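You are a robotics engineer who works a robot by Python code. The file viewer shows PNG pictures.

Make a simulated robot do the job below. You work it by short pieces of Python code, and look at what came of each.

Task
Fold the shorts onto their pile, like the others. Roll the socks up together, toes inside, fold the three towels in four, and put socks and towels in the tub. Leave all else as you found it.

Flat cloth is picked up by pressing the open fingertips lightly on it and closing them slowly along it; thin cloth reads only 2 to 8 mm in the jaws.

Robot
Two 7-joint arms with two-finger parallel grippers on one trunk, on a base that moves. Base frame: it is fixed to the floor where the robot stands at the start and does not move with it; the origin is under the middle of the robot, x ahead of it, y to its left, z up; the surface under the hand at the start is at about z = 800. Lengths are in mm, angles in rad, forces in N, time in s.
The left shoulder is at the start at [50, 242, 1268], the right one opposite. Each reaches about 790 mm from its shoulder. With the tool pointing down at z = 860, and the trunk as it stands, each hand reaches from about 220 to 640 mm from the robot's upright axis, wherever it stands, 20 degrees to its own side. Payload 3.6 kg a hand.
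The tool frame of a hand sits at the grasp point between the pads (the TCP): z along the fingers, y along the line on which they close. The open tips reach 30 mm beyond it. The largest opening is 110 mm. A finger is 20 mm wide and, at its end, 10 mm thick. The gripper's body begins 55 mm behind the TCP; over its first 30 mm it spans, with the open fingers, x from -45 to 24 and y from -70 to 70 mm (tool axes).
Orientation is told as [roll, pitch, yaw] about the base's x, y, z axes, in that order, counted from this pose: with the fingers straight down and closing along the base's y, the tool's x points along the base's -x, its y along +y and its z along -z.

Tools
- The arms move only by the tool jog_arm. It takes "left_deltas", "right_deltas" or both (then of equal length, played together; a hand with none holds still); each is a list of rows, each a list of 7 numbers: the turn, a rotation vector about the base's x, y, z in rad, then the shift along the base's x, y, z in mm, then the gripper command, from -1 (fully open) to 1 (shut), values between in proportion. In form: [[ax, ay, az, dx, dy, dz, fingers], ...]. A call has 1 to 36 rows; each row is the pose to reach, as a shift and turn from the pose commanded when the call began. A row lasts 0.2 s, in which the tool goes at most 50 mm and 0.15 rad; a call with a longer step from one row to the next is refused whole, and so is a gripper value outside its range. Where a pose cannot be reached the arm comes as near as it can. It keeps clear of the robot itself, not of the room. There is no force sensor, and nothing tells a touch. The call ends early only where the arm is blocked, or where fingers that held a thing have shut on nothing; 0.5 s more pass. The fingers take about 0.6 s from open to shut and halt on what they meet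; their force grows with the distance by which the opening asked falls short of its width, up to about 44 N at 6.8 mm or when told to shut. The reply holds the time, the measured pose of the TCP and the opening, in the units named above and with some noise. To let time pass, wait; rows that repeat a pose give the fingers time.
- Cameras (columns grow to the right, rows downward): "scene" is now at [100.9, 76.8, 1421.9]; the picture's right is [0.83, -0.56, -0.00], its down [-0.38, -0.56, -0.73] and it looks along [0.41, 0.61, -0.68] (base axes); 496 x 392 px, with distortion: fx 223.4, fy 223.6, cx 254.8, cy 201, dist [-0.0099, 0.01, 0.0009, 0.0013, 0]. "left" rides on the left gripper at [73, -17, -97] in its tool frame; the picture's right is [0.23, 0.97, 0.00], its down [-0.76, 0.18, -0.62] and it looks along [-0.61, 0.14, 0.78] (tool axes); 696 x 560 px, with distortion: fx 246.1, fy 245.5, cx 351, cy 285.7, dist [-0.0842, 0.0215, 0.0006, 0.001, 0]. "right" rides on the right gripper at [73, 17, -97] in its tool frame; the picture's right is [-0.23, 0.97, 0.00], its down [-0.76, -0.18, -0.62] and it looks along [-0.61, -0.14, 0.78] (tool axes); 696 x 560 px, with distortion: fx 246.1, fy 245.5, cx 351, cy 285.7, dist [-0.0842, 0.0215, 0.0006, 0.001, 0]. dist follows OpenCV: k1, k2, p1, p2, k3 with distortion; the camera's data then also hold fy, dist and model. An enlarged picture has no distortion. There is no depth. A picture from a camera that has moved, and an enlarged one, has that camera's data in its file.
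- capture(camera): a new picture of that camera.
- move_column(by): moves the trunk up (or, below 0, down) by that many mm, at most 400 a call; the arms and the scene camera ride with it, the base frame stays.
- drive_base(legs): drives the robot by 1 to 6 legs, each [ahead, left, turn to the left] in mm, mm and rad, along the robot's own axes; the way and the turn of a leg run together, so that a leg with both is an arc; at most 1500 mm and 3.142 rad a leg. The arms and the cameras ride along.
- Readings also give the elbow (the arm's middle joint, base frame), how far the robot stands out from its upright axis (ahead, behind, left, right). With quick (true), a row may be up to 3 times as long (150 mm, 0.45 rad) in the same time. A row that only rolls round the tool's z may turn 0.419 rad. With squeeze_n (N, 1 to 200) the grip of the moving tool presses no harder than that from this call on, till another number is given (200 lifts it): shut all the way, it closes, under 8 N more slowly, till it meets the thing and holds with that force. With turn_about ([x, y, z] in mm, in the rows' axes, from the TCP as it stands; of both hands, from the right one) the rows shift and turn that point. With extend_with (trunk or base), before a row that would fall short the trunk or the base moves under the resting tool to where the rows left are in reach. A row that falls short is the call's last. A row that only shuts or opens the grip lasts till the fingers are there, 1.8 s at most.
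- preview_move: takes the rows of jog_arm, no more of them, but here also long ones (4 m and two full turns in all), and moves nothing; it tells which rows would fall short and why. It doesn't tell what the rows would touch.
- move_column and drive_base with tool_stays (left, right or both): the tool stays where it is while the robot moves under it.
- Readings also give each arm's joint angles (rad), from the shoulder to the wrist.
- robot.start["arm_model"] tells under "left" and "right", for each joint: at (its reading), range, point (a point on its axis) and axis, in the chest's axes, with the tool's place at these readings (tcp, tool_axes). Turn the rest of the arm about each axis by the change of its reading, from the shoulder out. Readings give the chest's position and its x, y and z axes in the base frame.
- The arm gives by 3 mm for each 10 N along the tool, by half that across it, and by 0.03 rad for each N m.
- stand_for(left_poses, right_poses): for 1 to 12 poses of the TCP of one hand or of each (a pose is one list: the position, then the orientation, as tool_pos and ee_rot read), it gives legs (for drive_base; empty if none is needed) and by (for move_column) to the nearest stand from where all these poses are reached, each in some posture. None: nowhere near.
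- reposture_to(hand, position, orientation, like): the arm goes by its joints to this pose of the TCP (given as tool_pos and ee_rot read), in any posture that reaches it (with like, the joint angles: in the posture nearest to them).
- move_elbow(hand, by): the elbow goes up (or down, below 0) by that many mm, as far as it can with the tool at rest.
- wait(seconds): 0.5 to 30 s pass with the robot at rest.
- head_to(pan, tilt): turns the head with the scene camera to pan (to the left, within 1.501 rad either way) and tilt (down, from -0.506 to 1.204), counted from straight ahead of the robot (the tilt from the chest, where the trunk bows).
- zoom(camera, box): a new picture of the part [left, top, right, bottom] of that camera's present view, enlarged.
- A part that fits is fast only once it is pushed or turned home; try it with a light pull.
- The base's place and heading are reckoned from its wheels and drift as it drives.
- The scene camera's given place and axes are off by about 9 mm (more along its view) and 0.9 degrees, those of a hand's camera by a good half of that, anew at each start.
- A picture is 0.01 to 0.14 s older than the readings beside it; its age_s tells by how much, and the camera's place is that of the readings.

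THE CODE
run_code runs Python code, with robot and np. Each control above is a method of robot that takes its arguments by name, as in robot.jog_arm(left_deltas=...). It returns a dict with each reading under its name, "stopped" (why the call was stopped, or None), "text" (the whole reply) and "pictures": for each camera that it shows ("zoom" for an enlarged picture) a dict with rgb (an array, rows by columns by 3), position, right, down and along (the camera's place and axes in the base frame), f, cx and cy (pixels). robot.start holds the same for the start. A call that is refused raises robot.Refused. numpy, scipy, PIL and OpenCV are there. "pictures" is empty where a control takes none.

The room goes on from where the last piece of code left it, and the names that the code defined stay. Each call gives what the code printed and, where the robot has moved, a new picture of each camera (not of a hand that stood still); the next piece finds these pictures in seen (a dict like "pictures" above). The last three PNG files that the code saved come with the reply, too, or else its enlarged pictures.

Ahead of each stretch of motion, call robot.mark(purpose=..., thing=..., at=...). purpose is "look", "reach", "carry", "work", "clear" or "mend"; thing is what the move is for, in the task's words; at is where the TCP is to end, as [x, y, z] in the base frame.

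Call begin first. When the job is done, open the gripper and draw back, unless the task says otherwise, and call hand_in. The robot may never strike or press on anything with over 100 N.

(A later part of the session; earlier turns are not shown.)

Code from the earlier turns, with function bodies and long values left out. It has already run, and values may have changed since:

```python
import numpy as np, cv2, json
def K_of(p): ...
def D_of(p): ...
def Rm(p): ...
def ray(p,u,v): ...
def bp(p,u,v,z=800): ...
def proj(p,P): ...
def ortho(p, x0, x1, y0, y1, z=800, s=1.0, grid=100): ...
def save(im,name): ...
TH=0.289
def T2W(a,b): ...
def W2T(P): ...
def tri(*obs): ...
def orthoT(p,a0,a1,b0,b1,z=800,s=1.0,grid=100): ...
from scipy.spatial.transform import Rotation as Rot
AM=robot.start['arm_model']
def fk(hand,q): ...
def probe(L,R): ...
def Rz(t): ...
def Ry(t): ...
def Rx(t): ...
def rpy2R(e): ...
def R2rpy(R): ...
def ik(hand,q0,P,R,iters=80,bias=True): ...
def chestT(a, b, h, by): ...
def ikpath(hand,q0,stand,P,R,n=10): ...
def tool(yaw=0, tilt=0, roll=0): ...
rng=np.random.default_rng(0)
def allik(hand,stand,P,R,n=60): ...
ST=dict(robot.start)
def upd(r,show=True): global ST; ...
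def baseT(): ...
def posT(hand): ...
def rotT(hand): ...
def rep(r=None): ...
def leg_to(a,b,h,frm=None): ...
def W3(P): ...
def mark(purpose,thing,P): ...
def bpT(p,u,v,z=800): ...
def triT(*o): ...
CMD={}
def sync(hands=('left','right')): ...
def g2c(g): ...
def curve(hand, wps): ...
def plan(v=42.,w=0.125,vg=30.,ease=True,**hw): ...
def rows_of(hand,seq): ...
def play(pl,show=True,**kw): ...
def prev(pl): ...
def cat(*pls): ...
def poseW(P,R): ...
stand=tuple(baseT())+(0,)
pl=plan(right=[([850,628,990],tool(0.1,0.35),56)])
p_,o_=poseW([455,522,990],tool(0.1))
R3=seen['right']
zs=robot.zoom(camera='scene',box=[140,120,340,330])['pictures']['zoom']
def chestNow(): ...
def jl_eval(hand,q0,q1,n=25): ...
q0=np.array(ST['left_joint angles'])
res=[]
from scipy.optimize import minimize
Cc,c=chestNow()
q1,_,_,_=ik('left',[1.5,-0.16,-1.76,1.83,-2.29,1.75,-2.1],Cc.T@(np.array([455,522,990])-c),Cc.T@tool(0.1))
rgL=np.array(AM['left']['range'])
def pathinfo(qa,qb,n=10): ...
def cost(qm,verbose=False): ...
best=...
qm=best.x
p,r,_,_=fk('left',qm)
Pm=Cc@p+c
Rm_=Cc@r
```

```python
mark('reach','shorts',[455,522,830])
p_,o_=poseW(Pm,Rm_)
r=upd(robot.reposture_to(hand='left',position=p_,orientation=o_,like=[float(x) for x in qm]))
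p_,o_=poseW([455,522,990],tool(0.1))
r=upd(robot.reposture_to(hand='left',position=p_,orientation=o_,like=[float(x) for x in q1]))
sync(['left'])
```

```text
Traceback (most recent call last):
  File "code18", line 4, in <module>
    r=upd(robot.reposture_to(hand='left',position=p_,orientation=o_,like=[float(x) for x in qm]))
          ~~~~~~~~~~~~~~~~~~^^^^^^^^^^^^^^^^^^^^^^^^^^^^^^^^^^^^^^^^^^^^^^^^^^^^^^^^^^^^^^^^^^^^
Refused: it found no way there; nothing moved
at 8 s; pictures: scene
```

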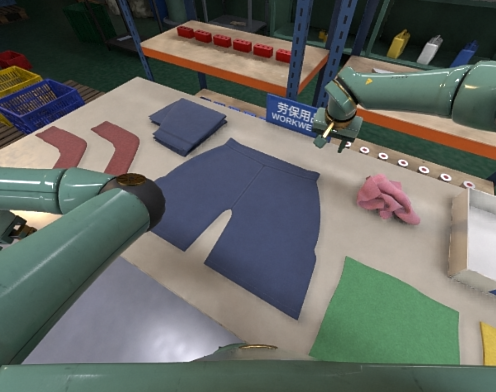

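```python
CMD['left'][2]=110
for tgt in [([455,522,990],tool(0.1)),([500,750,960],tool(0.1)),([500,900,950],tool(0.5)),([455,522,900],tool(0.1))]:
    prev(plan(left=[(tgt[0],tgt[1],None)]))
prev(plan(left=[([480,1050,950],tool(0.5,0.3),None),([560,800,920],tool(0.3,0.3),None),([455,522,930],tool(0.1),None)]))
```

```text
15 rows: left hand would fall short: row 5, 6, 7, 8, 9, 10, 11, 12, 13, 14, 15 (row 5: joint 2, 3 at its end (1 is at the shoulder); short by 31.0 mm and 0.017 rad; the last pose is in reach with the trunk moved by 50.0 mm; with extend_with the robot looks for a place from which the rows are in reach)
11 rows: left hand would fall short: row 5, 6, 7, 8, 9, 10, 11 (row 5: joint 2, 3 at its end (1 is at the shoulder); short by 26.0 mm and 0.017 rad; another posture of the arm reaches the last pose; with extend_with the robot looks for a place from which the rows are in reach)
9 rows: left hand would fall short: row 6, 7, 8, 9 (row 6: joint 2, 3 at its end (1 is at the shoulder); short by 21.0 mm and 0.0 rad; another posture of the arm reaches the last pose; with extend_with the robot looks for a place from which the rows are in reach)
16 rows: left hand would fall short: row 5, 6, 7, 8, 9, 10, 11, 12, 13, 14, 15, 16 (row 5: joint 2, 3 at its end (1 is at the shoulder); short by 19.0 mm and 0.017 rad; another posture of the arm reaches the last pose; with extend_with the robot looks for a place from which the rows are in reach)
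22 rows: every row is in reach
at 8 s; pictures: scene
```

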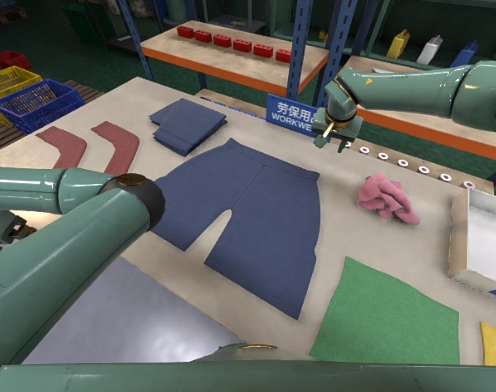

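```python
def can(hand,P,R):
    r=robot.preview_move(**{hand+'_deltas':rows_of(hand,[(np.array(P,float),R,CMD[hand][2])])})['text']
    if 'every row' in r: return 'ok'
    if 'another posture' in r: return 'post'
    i=r.find('the last pose'); return r[i+26:i+60] if i>0 else r[-80:]
for z in (930,960,1000,1100):
    for a,b in ((455,522),(480,525),(455,620),(455,700)):
        print(z,a,b,[can('left',[a,b,z],tool(y,t)) for y,t in ((0.1,0),(0.1,-0.3),(0.5,0),(0.1,0.3))])
```

```text
930 455 522 ['post', 'post', 'post', 'with the trunk moved by 50.0 mm; w']
930 480 525 ['post', 'post', 'post', 'post']
930 455 620 ['post', 'post', 'post', 'post']
930 455 700 ['post', 'post', 'post', 'post']
960 455 522 ['with the trunk moved by 50.0 mm; w', 'post', 'post', 'with the trunk moved by 100.0 mm; ']
960 480 525 ['post', 'post', 'post', 'post']
960 455 620 ['post', 'post', 'post', 'post']
960 455 700 ['post', 'post', 'post', 'post']
1000 455 522 ['with the trunk moved by 50.0 mm; w', 'post', 'post', 'with the trunk moved by 100.0 mm; ']
1000 480 525 ['post', 'post', 'post', 'with the trunk moved by 50.0 mm; w']
1000 455 620 ['post', 'post', 'post', 'with the trunk moved by 50.0 mm; w']
1000 455 700 ['post', 'post', 'post', 'post']
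1100 455 522 ['with the trunk moved by -50.0 mm; ', 'post', 'post', 'with the trunk moved by 200.0 mm; ']
1100 480 525 ['post', 'post', 'post', 'with the trunk moved by -150.0 mm;']
1100 455 620 ['post', 'post', 'post', 'with the trunk moved by -100.0 mm;']
1100 455 700 ['post', 'post', 'post', 'post']
at 8 s; pictures: scene
```

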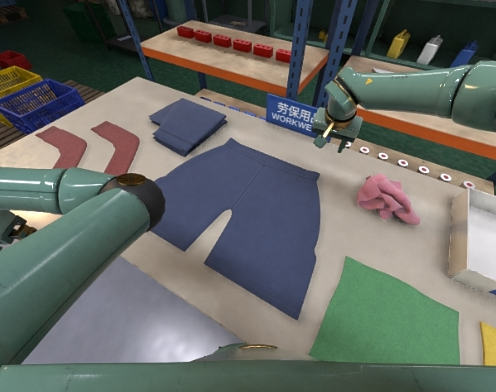

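```python
Pt=np.array([455,522,985]); Rt=tool(0.1,-0.27)
qa,ea,_,_=ik('left',[1.5,-0.16,-1.76,1.83,-2.29,1.75,-2.1],Cc.T@(Pt-c),Cc.T@Rt)
qb,eb,_,_=ik('left',[1.5,-0.16,-1.76,1.83,1.9,-1.75,2.1],Cc.T@(Pt-c),Cc.T@Rt)
print(qa.round(2),ea,qb.round(2),eb)
mark('reach','shorts',[455,522,830])
p_,o_=poseW(Pt,Rt)
for like in (qa,qb):
    try:
        r=upd(robot.reposture_to(hand='left',position=p_,orientation=o_,like=[float(x) for x in like])); sync(['left']); break
    except robot.Refused as e: print(e)
```

```text
[ 1.49 -0.18 -1.75  1.63 -2.03  1.79 -2.31] 0.045568543129775194 [ 1.47 -0.18 -1.74  1.64  2.21 -1.8   1.95] 0.042464744504534295
t 14.4 base [185.59 484.19   0.53] chest z 1269.6
  left [454.7 521.6 985.5] [-0.    0.27  0.1 ] gap 109.9 q [ 1.52 -0.19 -1.78  1.64 -1.98  1.73 -2.29] elb [ 407.  794. 1222.]
  right [850.2 626.9 990. ] [ 0.   -0.35  0.1 ] gap 55.1 q [ 1.7   0.35 -2.07  1.05 -1.97  1.22 -2.25] elb [ 653.  383. 1270.]
at 14 s; pictures: scene, left
```

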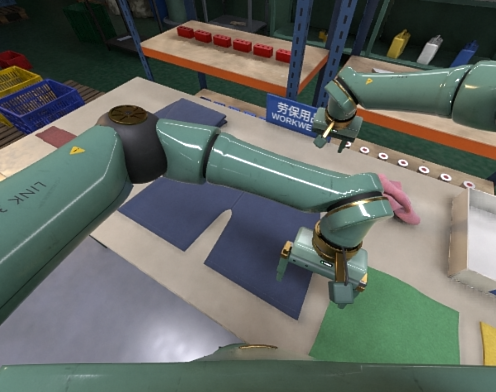

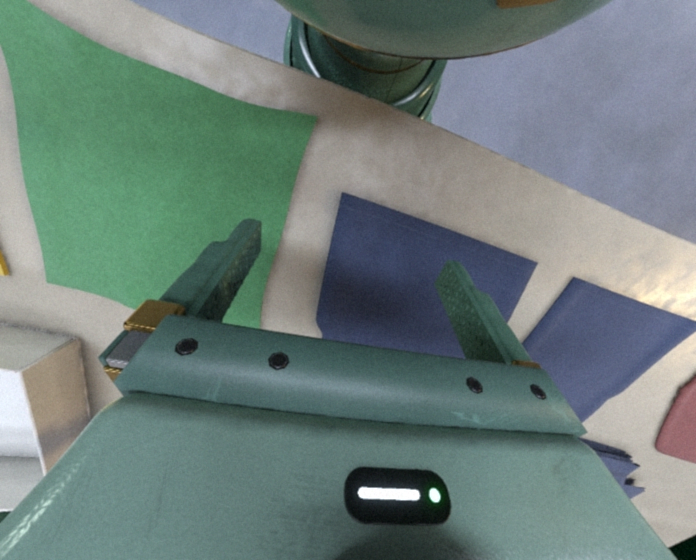

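```python
L4=seen['left']
print(W2T(L4['position']))
for uv in [(450,60),(350,42),(550,38),(380,103),(430,120)]:
    print(uv,[bpT(L4,*uv,z) for z in (800,900,1000)])
z=robot.zoom(camera='left',box=[250,0,620,200])
print('hem',bpT(L4,342,193),bpT(L4,537,263))
```

```text
[ 412.32539871  499.40025588 1098.2       ]
(450, 60) [array([262. , 573.5, 800. ]), array([312.4, 548.7, 900. ]), array([ 362.8,  523.8, 1000. ])]
(350, 42) [array([283.4, 473.6, 800. ]), array([326.6, 482.2, 900. ]), array([ 369.9,  490.9, 1000. ])]
(550, 38) [array([209.2, 662.9, 800. ]), array([277.3, 608.1, 900. ]), array([ 345.4,  553.3, 1000. ])]
(380, 103) [array([322.7, 519.6, 800. ]), array([352.8, 512.8, 900. ]), array([ 382.8,  506.1, 1000. ])]
(430, 120) [array([319. , 576.3, 800. ]), array([350.3, 550.5, 900. ]), array([ 381.6,  524.7, 1000. ])]
hem [421.6 509.8 800. ] [420.4 793.3 800. ]
at 14 s; pictures: 167_zoom.png
```

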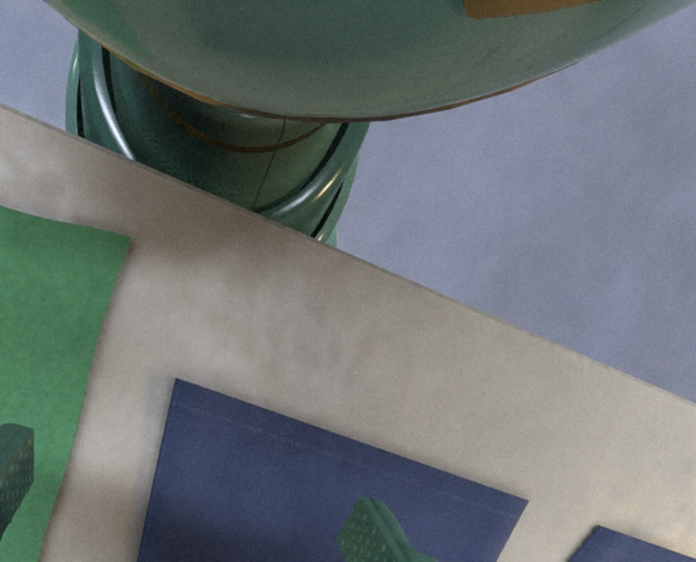

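```python
mark('reach','shorts',[455,522,830])
r=upd(robot.move_column(by=-90)); sync()
cl=robot.capture(camera='left')['pictures']['left']; cr=robot.capture(camera='right')['pictures']['right']
save(orthoT(cl,350,650,400,700,s=2.5,grid=50),'a.png')
save(orthoT(cr,750,1000,500,800,s=2.5,grid=50),'b.png')
```

```text
t 16.2 base [185.59 484.19   0.53] chest z 1180.2
  left [454.5 521.3 895.7] [-0.    0.27  0.1 ] gap 109.9 q [ 1.78 -0.26 -1.93  1.7  -1.69  1.44 -2.14] elb [ 436.  787. 1185.]
  right [849.8 626.9 901.7] [ 0.   -0.35  0.1 ] gap 55.1 q [ 1.82  0.41 -2.1   1.23 -2.01  1.22 -2.14] elb [ 679.  375. 1192.]
at 16 s; pictures: scene, right, left, a.png, b.png
```

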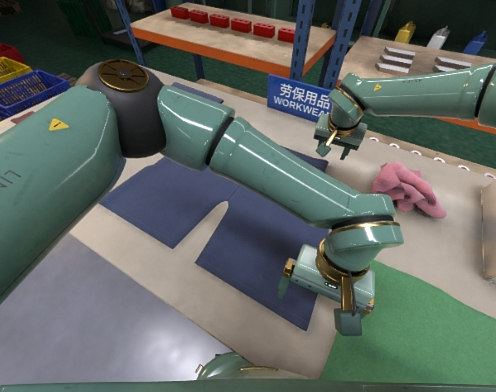

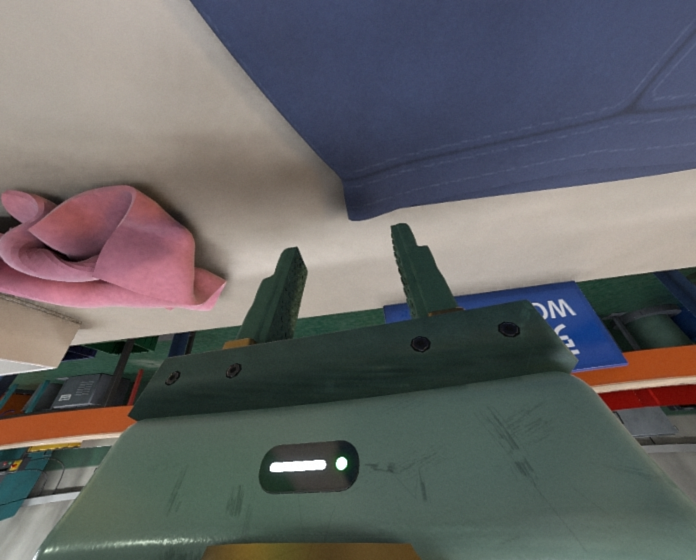

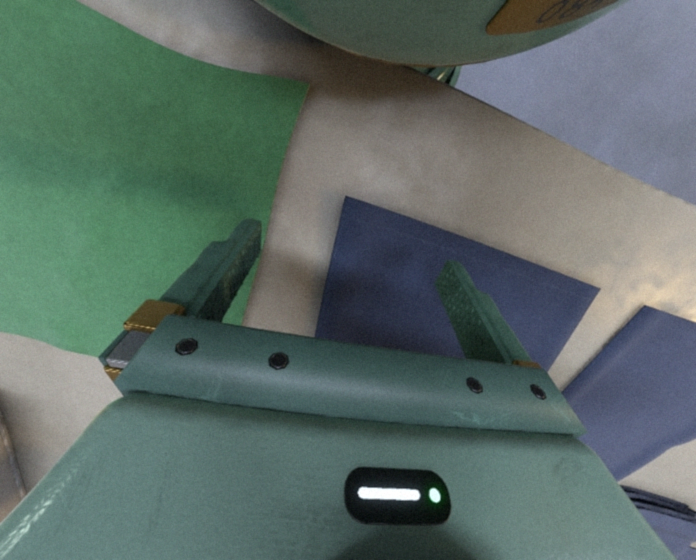

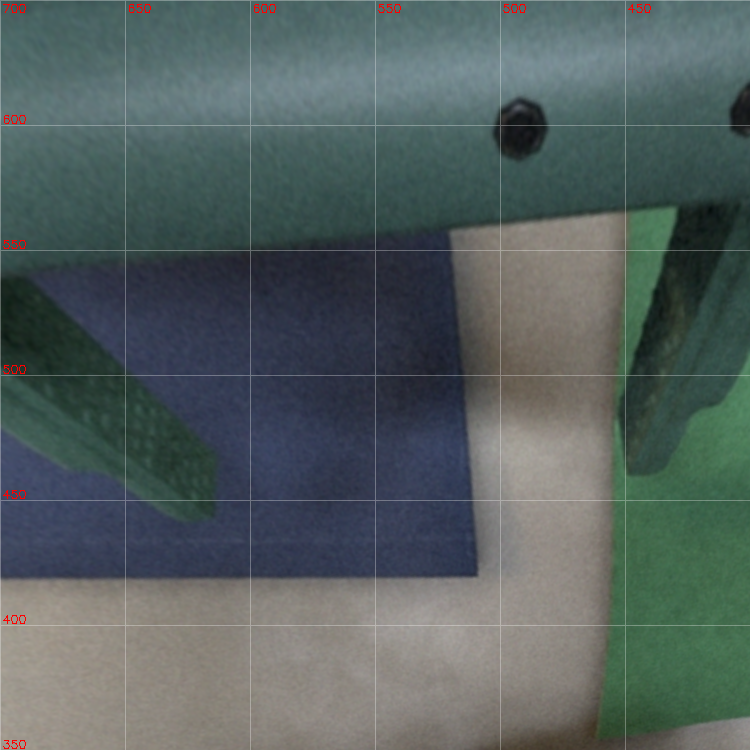

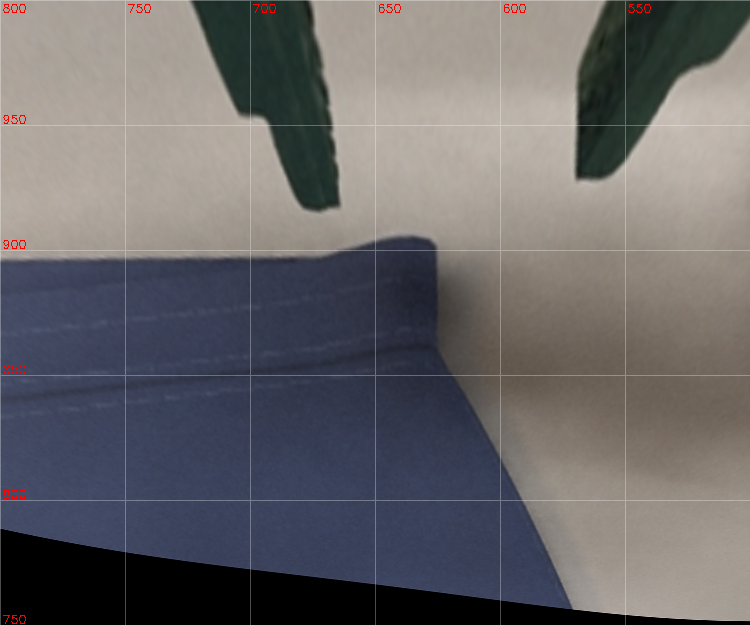

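```python
def tips(hand):
    P=np.array(ST[hand+'_tool_pos']);R=rpy2R(ST[hand+'_ee_rot']);g=ST[hand+'_finger_gap']/2
    return [P+R@np.array([x,s*(g+y),30]) for s in(1,-1) for x,y in((10,0),(10,10),(-10,10),(-10,0))]
ims=[]
for h,box in (('left',[215,170,495,310]),('right',[240,185,460,295])):
    z=robot.zoom(camera=h,box=box)['pictures']['zoom']; im=z['rgb'].copy()
    im=np.clip((im/255.)**0.6*255,0,255).astype(np.uint8)
    im=cv2.resize(im,None,fx=2,fy=2,interpolation=cv2.INTER_CUBIC)
    uv=proj(z,tips(h))*2+0.5
    for k in (0,4): cv2.polylines(im,[uv[k:k+4].round().astype(np.int32)],True,(255,0,0),1)
    save(im,h+'_t.png'); print(h,z['f'],uv.round())
```

```text
left 585.5 [[1130.  651.]
 [1202.  667.]
 [1129.  787.]
 [1062.  774.]
 [ 235.  463.]
 [ 143.  444.]
 [ 151.  598.]
 [ 235.  614.]]
right 755.1 [[ 982.  491.]
 [1093.  467.]
 [1108.  654.]
 [1006.  674.]
 [ 410.  612.]
 [ 312.  633.]
 [ 385.  794.]
 [ 476.  777.]]
at 16 s; pictures: left_t.png, right_t.png
```

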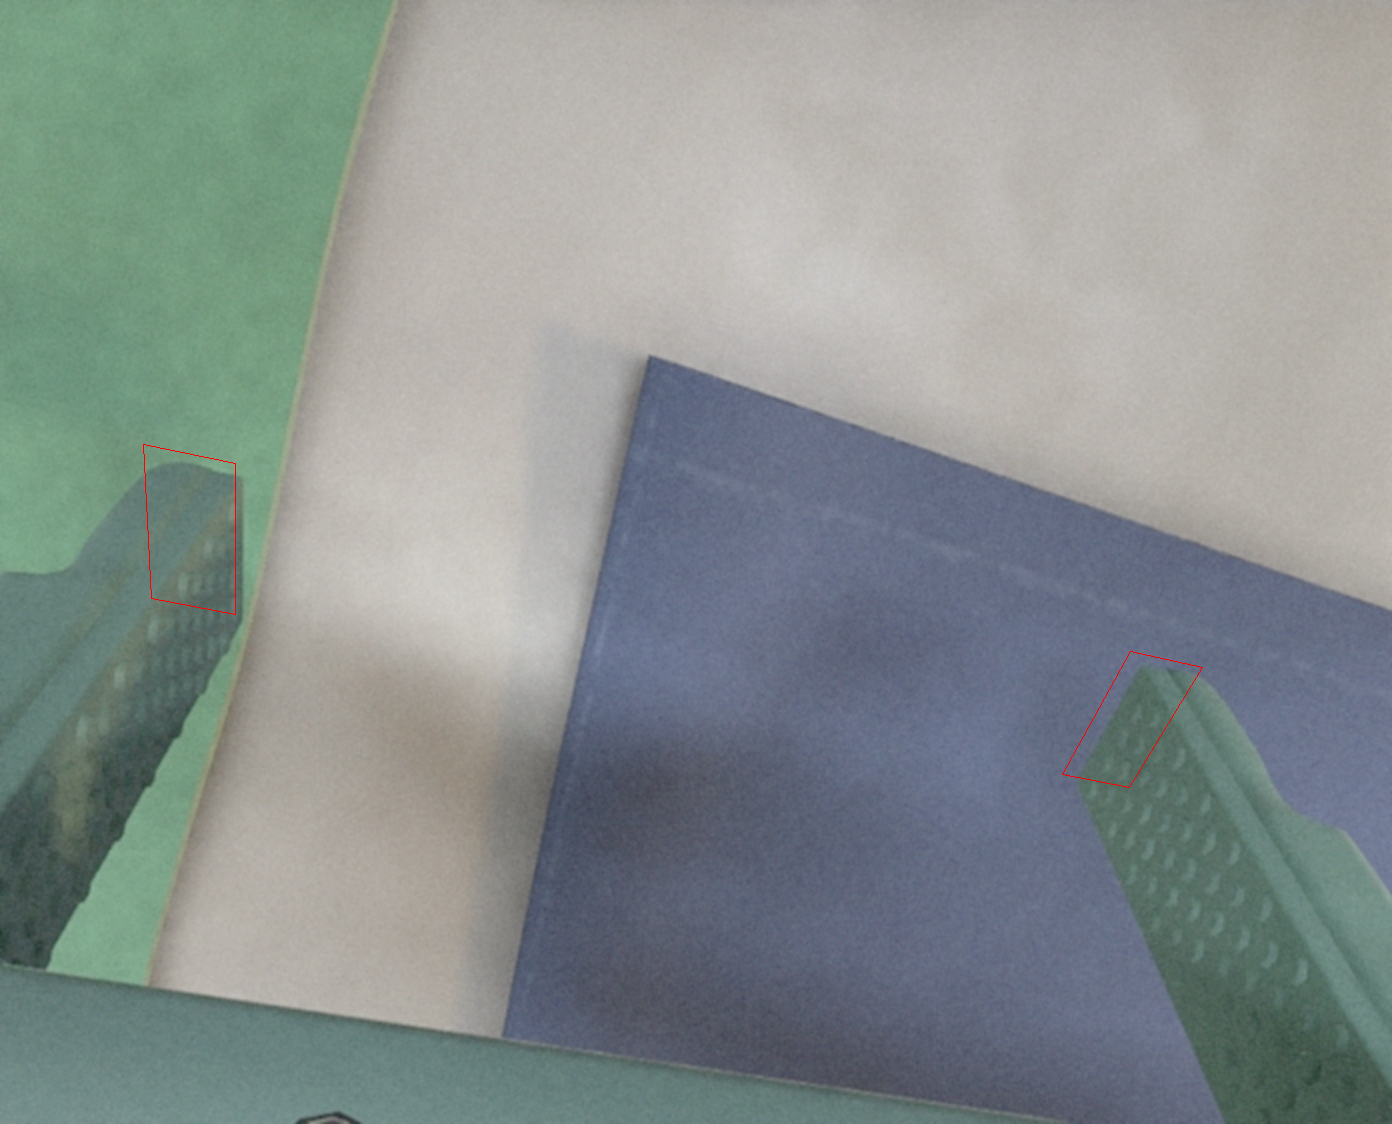

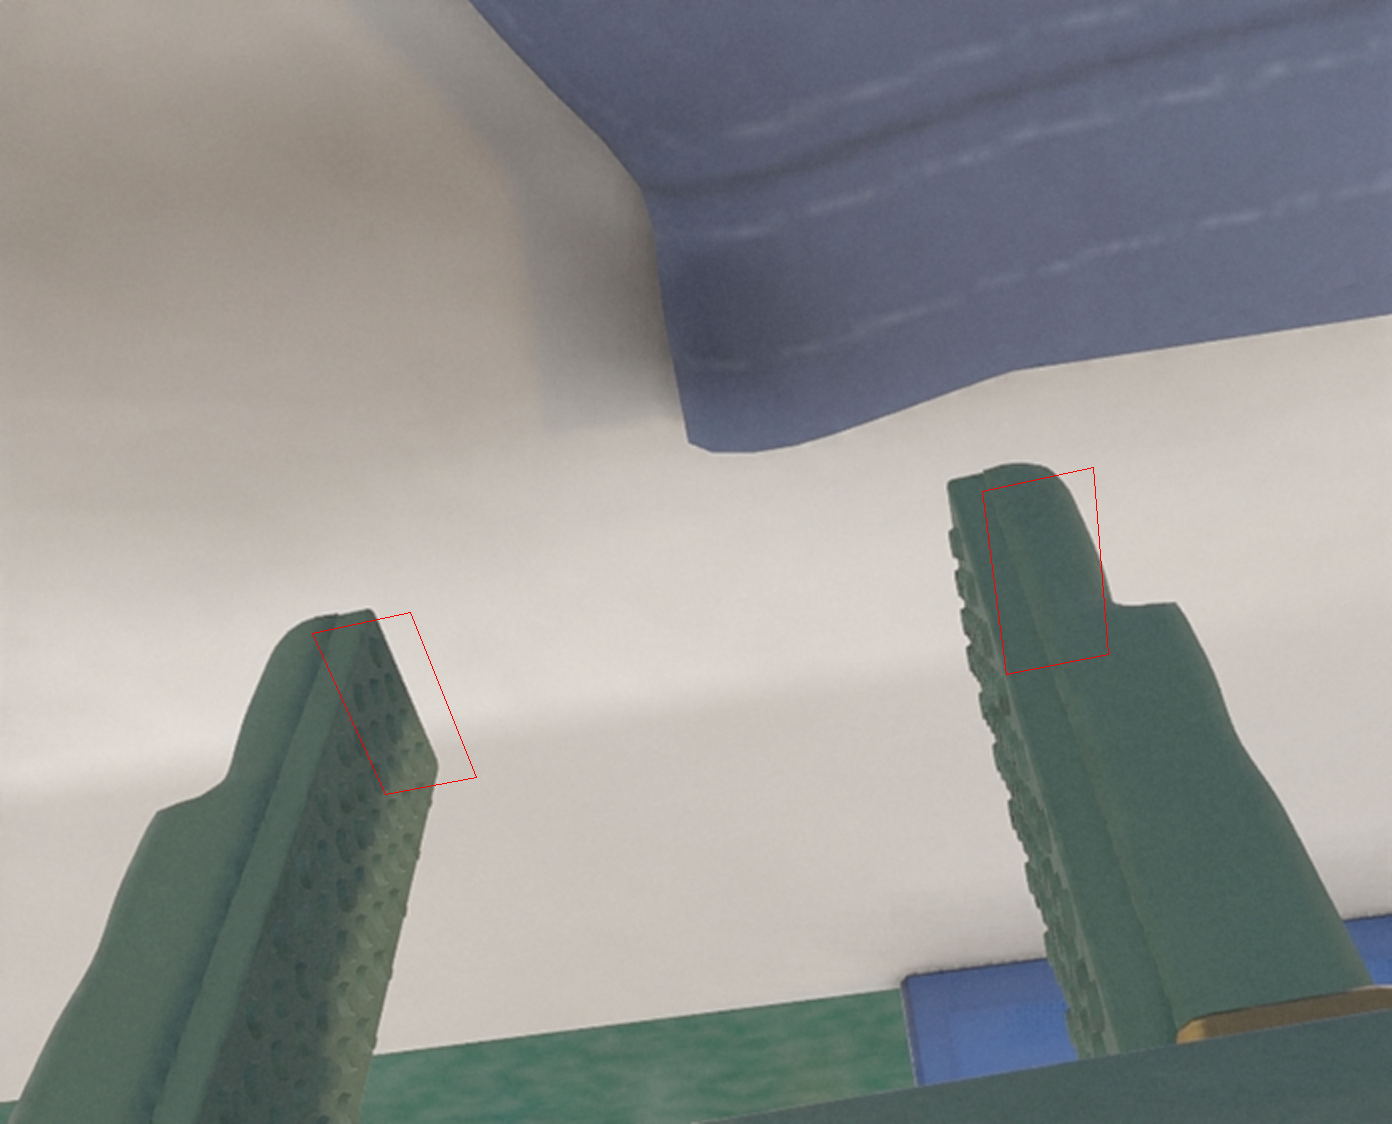

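```python
CORR={'right':(3.6,0.8),'left':(-1.3,-1.7)}
def fix(p,h):
    p=dict(p)
    if h in CORR: p['position']=np.array(p['position'])+CORR[h][0]*np.array(p['right'])+CORR[h][1]*np.array(p['down'])
    return p
def cap(h): return fix(robot.capture(camera=h)['pictures'][h],h)
def zoom(h,box): return fix(robot.zoom(camera=h,box=box)['pictures']['zoom'],h)
def low(R,g=0):
    return -min((R@np.array([x,y,30]))[2] for x in(-10,10) for y in(-g/2-5,g/2+5))
RL=tool(0.1,-0.15); RR=tool(0.0,0.27)
print(low(RL),low(RR))
pl=plan(left=[([452,526,850],RL,48),([452,526,828.5],RL,48)],right=[([872,645,850],RR,48),([872,645,828.5],RR,48)],v=25)
prev(pl)
```

```text
31.157513662817266 31.580441257865022
5 rows: left hand would fall short: row 1, 2, 3, 4, 5 (row 1: the arm would meet the robot's body; short by 3.0 mm and 0.017 rad; another posture of the arm reaches the last pose; with extend_with the robot looks for a place from which the rows are in reach)
at 16 s; pictures: scene
```

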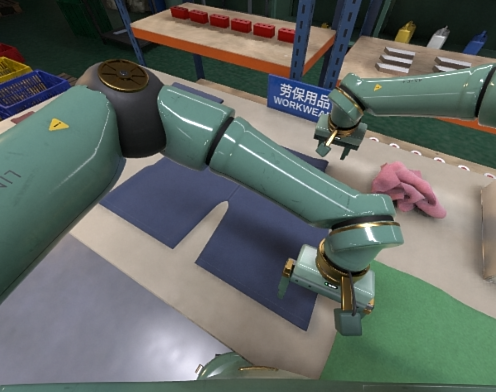

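```python
for t,a in ((-0.27,455),(-0.27,462),(-0.2,465),(-0.33,455)):
    RL=tool(0.1,t)
    pl=plan(left=[([a,526,850],RL,48),([a,526,828.5],RL,48),([a,560,900],RL,None),([a,630,1000],tool(0.1,-0.35),None)],right=[([872,645,850],RR,48),([872,645,828.5],RR,48),([872,670,880],RR,None),([872,715,950],RR,None)],v=25)
    print(t,a);prev(pl)
```

```text
-0.27 455
13 rows: every row is in reach
-0.27 462
13 rows: every row is in reach
-0.2 465
13 rows: every row is in reach
-0.33 455
13 rows: every row is in reach
at 16 s; pictures: scene
```

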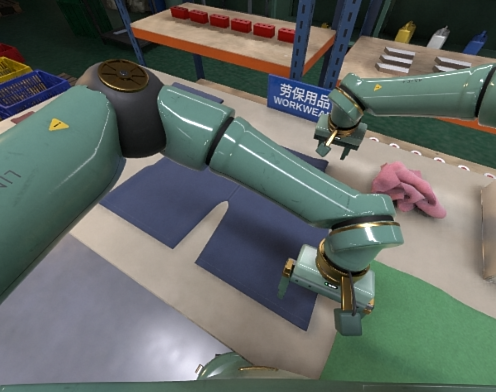

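```python
RL=tool(0.1,-0.25)
mark('reach','shorts',[457,526,829])
pl=plan(left=[([457,526,850],RL,48),([457,526,829],RL,48)],right=[([872,645,850],RR,48),([872,645,829],RR,48)],v=22)
play(pl)
def hz(h,name=None,box=None,g=0.7):
    box=box or ([235,160,475,353])
    z=zoom(h,box); im=np.clip((z['rgb']/255.)**g*255,0,255).astype(np.uint8); save(im,name or h+'_z.png'); return z
hz('left');hz('right');
```

```text
t 17.6 base [185.59 484.19   0.53] chest z 1181.0
  left [456.8 525.7 833.5] [0.01 0.24 0.1 ] gap 48.1 q [ 1.67 -0.29 -2.05  1.62 -1.76  1.35 -2.12] elb [ 436.  779. 1149.]
  right [872.6 645.5 835.5] [ 0.01 -0.27 -0.01] gap 49.3 q [ 1.6   0.21 -2.04  0.73 -1.87  1.19 -2.33] elb [ 656.  433. 1126.]
  err left [-0.2 -0.3  4.5] 0.009
  err right [0.6 0.5 6.5] 0.013
at 18 s; pictures: scene, right, left, left_z.png, right_z.png
```

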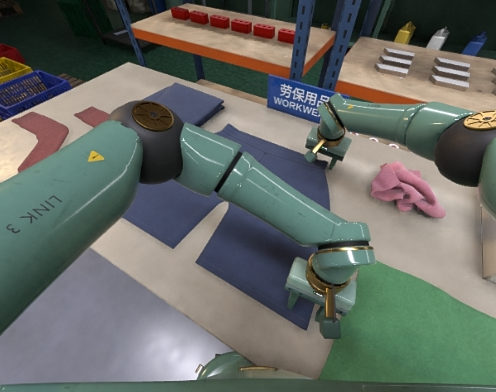

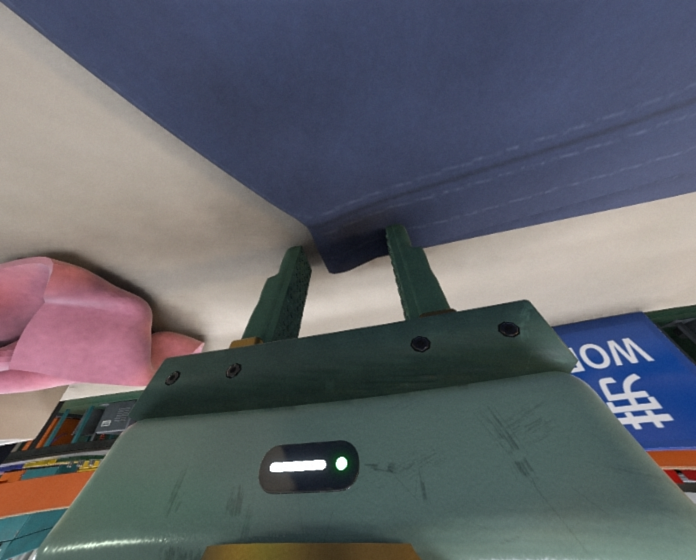

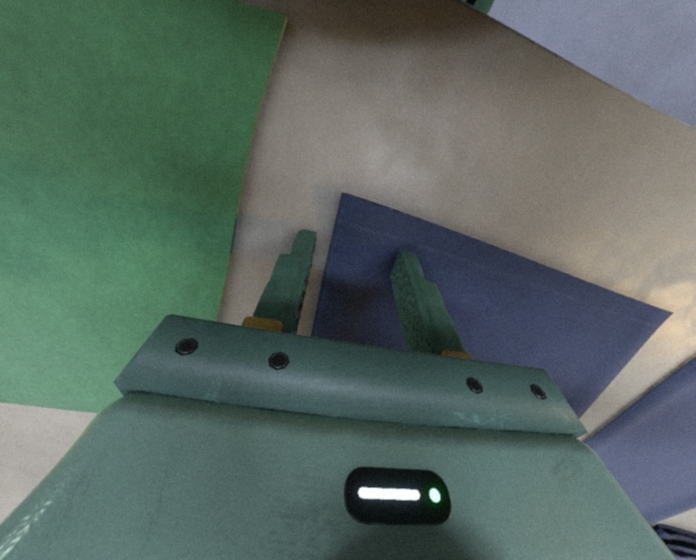

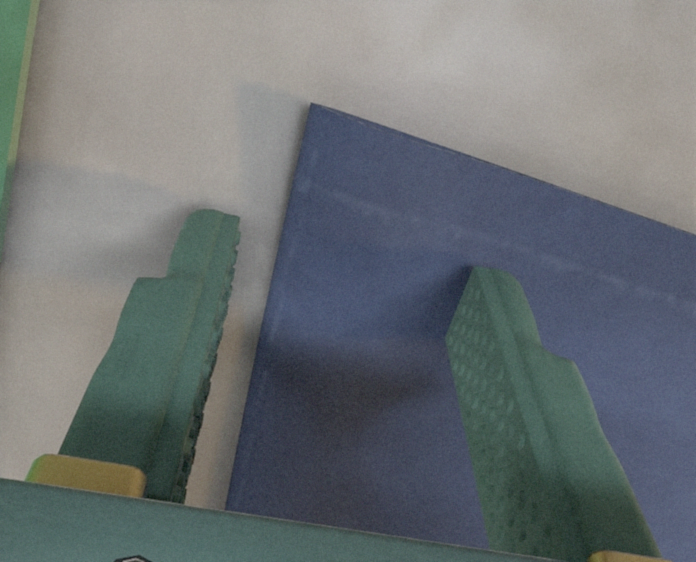

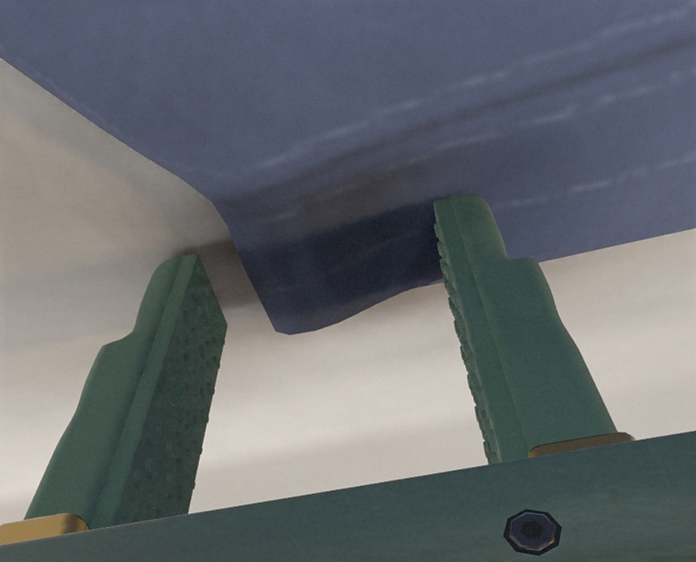

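```python
mark('reach','shorts',[456,536,831])
pl=plan(left=[([457,527,831],None,42),([456,536,831],None,0)],right=[([872,646,832.5],None,42),([872,655,832.5],None,0)],vg=6,ease=False)
pl=cat(pl,{h:[pl[h][-1]] for h in pl})
play(pl)
hz('left');hz('right');
```

```text
t 19.6 base [185.56 484.09   0.53] chest z 1180.3
  left [456.4 533.9 834.3] [-0.    0.25  0.1 ] gap 5.2 q [ 1.68 -0.26 -2.05  1.65 -1.76  1.34 -2.13] elb [ 436.  788. 1149.]
  right [872.1 654.1 835.9] [ 0.   -0.28 -0.01] gap 8.1 q [ 1.59  0.17 -2.04  0.66 -1.86  1.22 -2.36] elb [ 650.  446. 1122.]
  err left [ 0.4 -2.1  3.3] 0.002
  err right [ 0.1 -0.9  3.4] 0.008
at 20 s; pictures: scene, right, left, left_z.png, right_z.png
```

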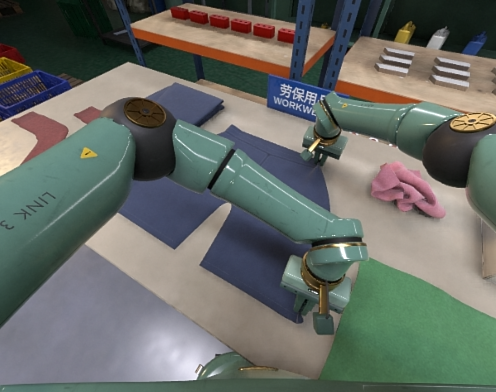

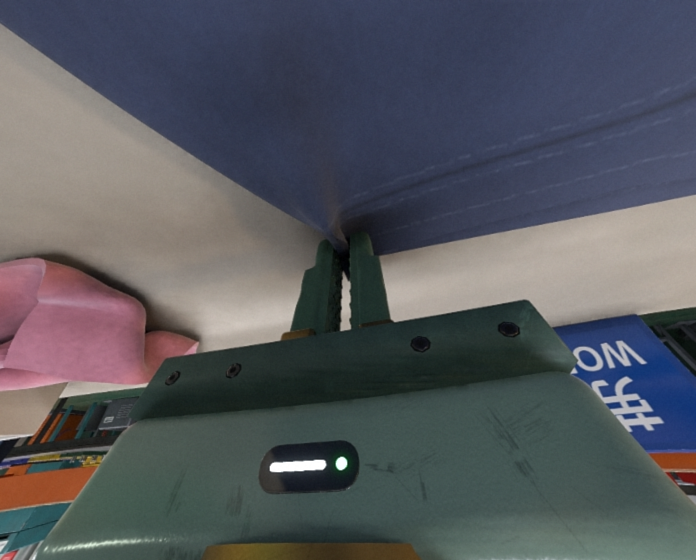

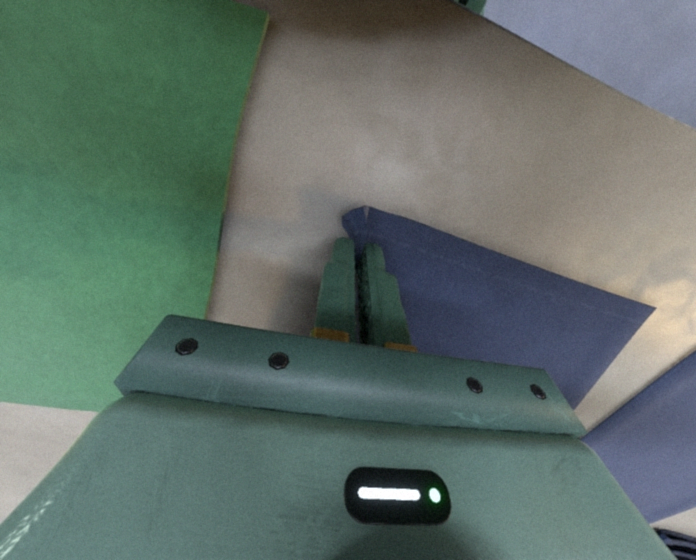

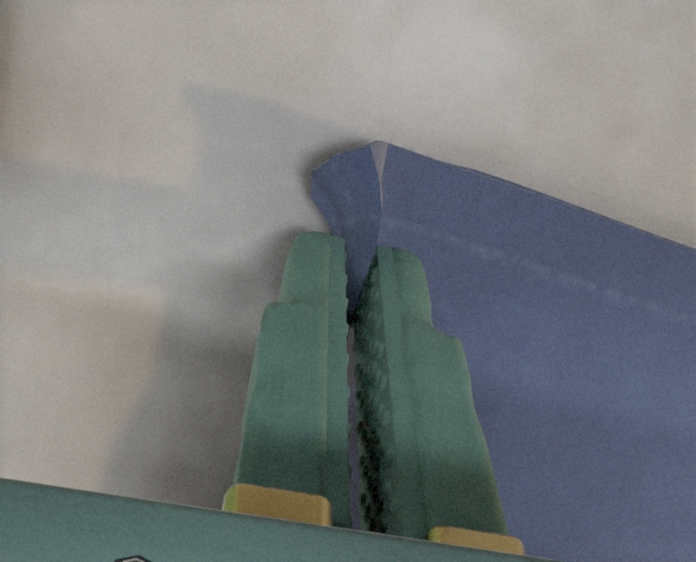

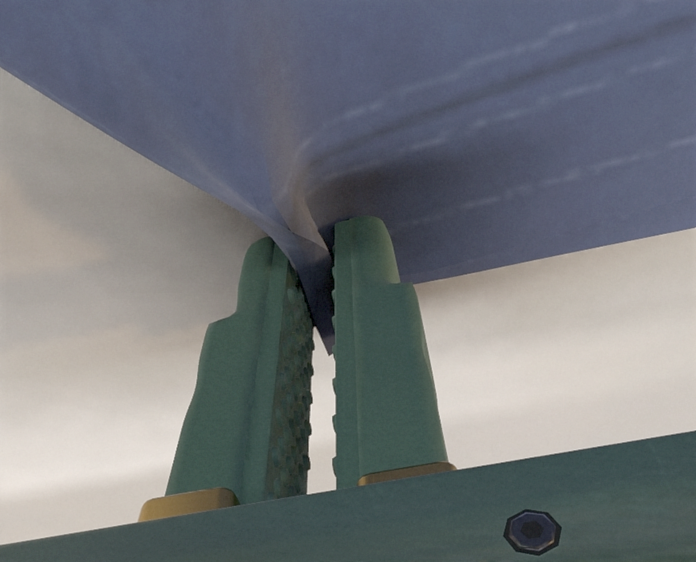

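```python
mark('work','shorts',[457,1095,845])
pl=plan(left=[([454,562,900],None,0),([447,625,985],tool(0.1,-0.36),0)],right=[([866,668,872],None,0),([855,705,920],tool(0.05,0.3),0)],v=35)
r=prev(pl)
if 'every row' in r['text']: play(pl)
```

```text
7 rows: every row is in reach
t 21.5 base [185.56 484.09   0.53] chest z 1180.2
  left [447.3 625.6 985. ] [0.   0.36 0.1 ] gap 2.9 q [ 1.99  0.07 -1.86  1.9  -1.51  1.61 -2.39] elb [ 394.  880. 1252.]
  right [855.6 705.1 918. ] [ 0.   -0.3   0.05] gap 7.0 q [ 1.75  0.1  -2.04  0.72 -1.86  1.35 -2.38] elb [ 645.  466. 1171.]
  err left [0.3 0.6 0. ] 0.005
  err right [ 0.6  0.1 -2. ] 0.005
at 22 s; pictures: scene, right, left
```

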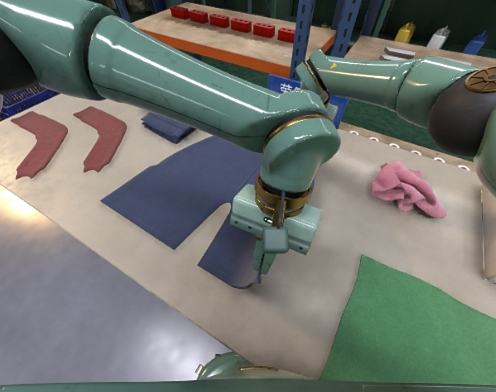

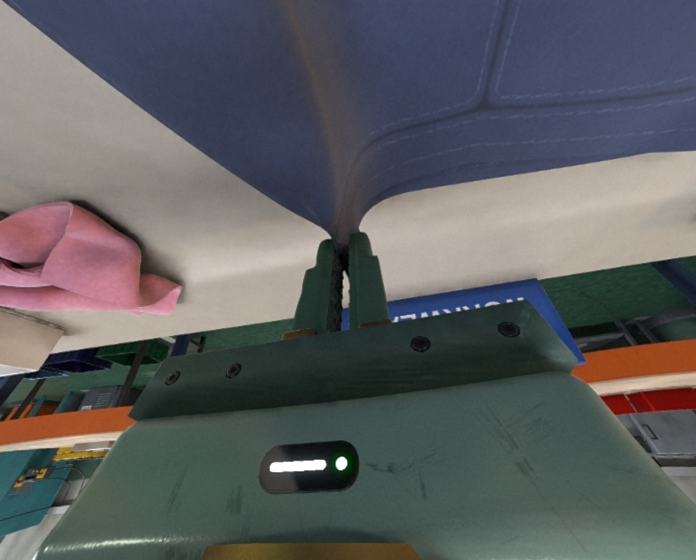

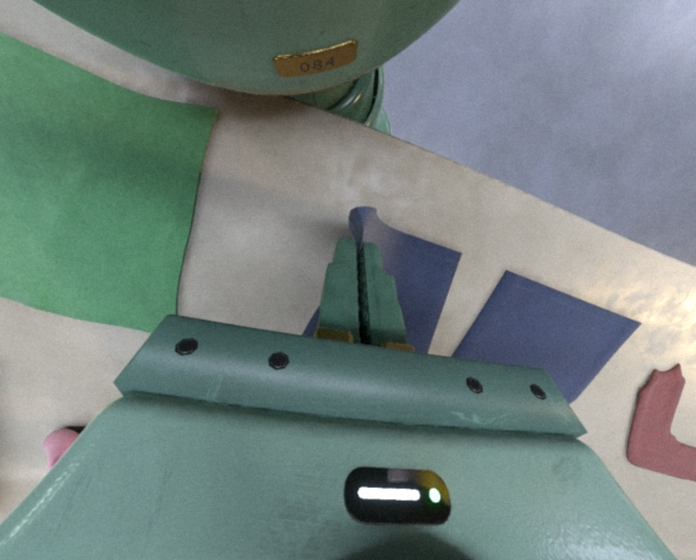

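```python
mark('work','shorts',[457,1095,845])
r=upd(robot.drive_base(legs=[leg_to(200,868,0.31)])); sync()
c=cap('scene'); cl=cap('left'); cr=cap('right')
save(orthoT(c,250,1100,600,1500,s=1.0),'a.png')
save(orthoT(cl,250,1100,600,1500,s=1.0),'b.png')
save(orthoT(cr,250,1100,600,1500,s=1.0),'c.png')
```

```text
t 25.1 base [2.0360e+02 8.7882e+02 3.0000e-01] chest z 1180.2
  left [488.9 959.9 984.1] [ 0.    0.36 -0.12] gap 2.9 q [ 1.99  0.07 -1.86  1.89 -1.51  1.61 -2.4 ] elb [ 492. 1219. 1252.]
  right [904.8 950.6 918. ] [ 0.   -0.3  -0.17] gap 7.0 q [ 1.74  0.1  -2.04  0.72 -1.86  1.35 -2.38] elb [ 648.  763. 1171.]
at 25 s; pictures: scene, right, left, a.png, b.png, c.png
```

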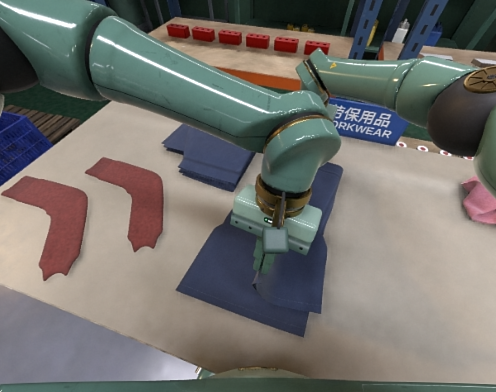

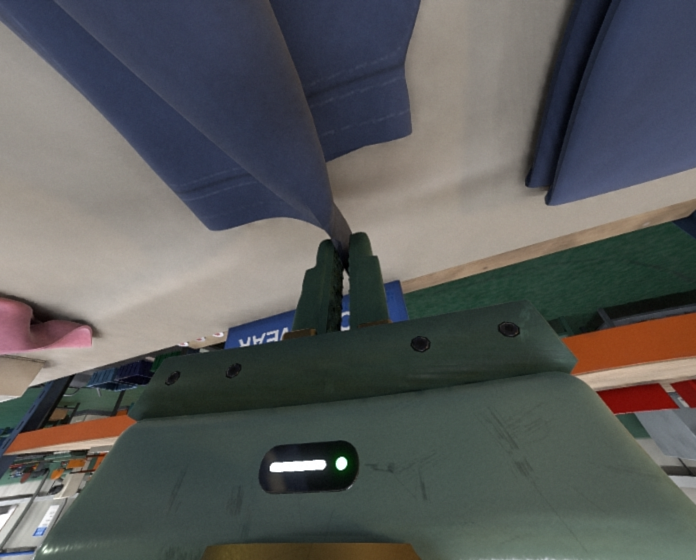

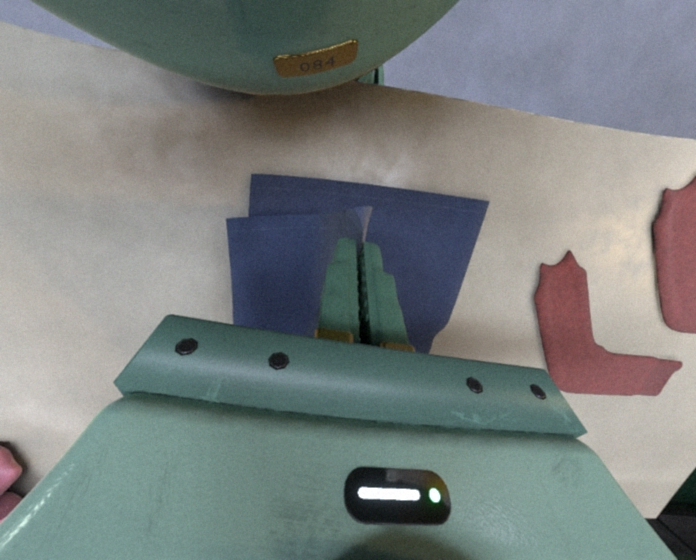

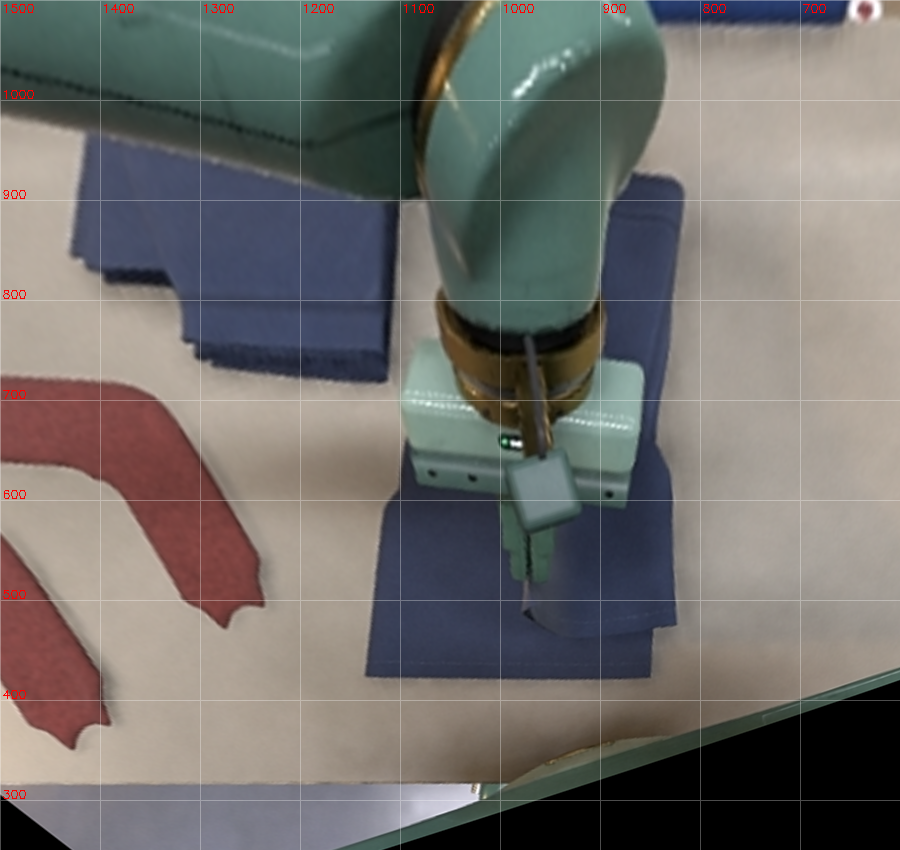

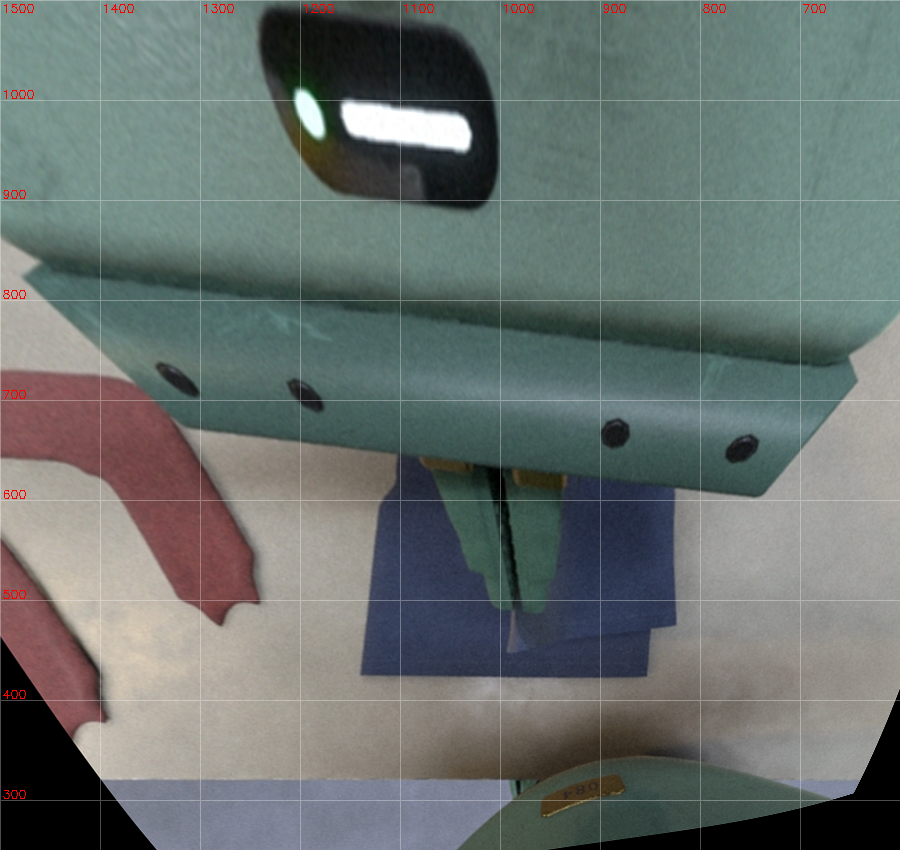

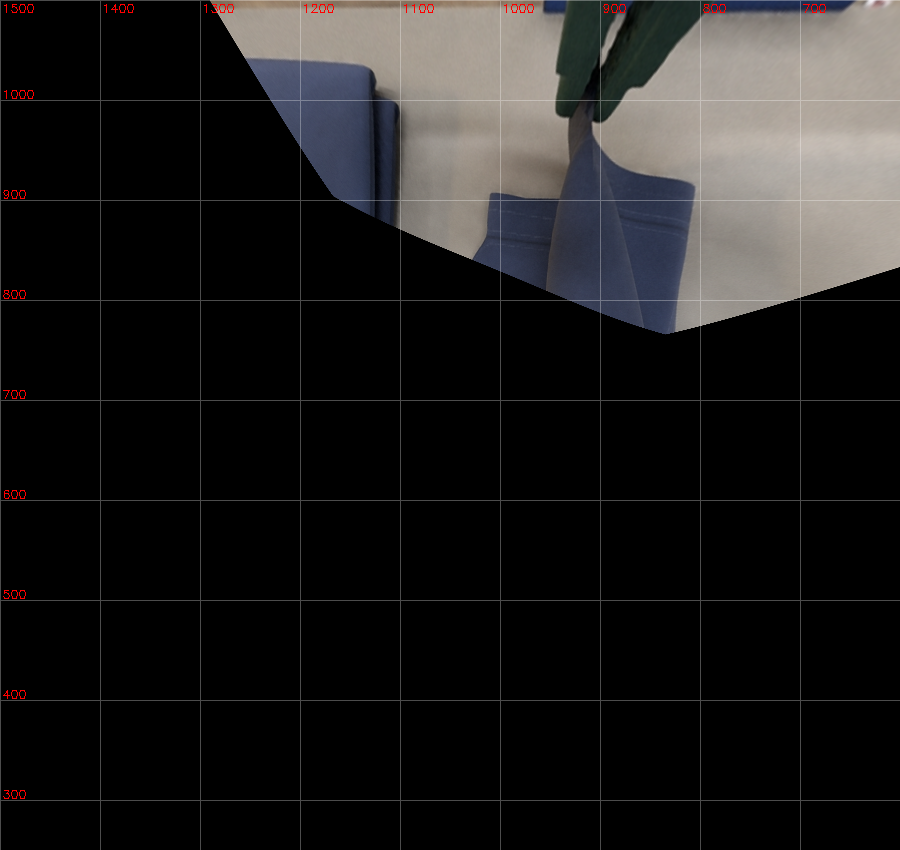

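```python
def tip(P,R): return np.array(P,float)-30*R[:,2]
RLe=tool(-0.1,-0.3,-0.45); RRe=tool(-0.05,0.42,0.0)
Lw=[(tip([456,985,975],tool(-0.1,-0.36,-0.1)),tool(-0.1,-0.36,-0.1),0),(tip([456,1060,900],RLe),RLe,0),(tip([459,1098,826],RLe),RLe,0)]
Rw=[(tip([880,945,888],tool(-0.1,0.35)),tool(-0.1,0.35),0),(tip([876,964,855],RRe),RRe,0),(tip([876,975,824],RRe),RRe,0)]
pl=plan(left=Lw,right=Rw,v=30)
r=prev(pl)
if 'every row' in r['text']:
    play(pl); hz('left');hz('right')
    c=cap('scene'); save(orthoT(c,250,1100,600,1500,s=1.0),'a.png')
```

```text
10 rows: every row is in reach
t 27.9 base [2.0363e+02 8.7892e+02 3.0000e-01] chest z 1180.2
  left [ 468.4 1110.   851.6] [-0.47  0.27 -0.24] gap 2.3 q [ 1.62  0.74 -2.01  2.   -1.62  1.25 -2.9 ] elb [ 375. 1390. 1140.]
  right [863.2 976.  851.9] [ 0.   -0.42 -0.05] gap 7.0 q [ 1.69  0.12 -2.11  1.   -2.07  1.15 -2.03] elb [ 648.  756. 1150.]
  err left [-0.7  0.5 -0.2] 0.005
  err right [-0.5  0.3  0.5] 0.005
at 28 s; pictures: scene, right, left, left_z.png, right_z.png, a.png
```

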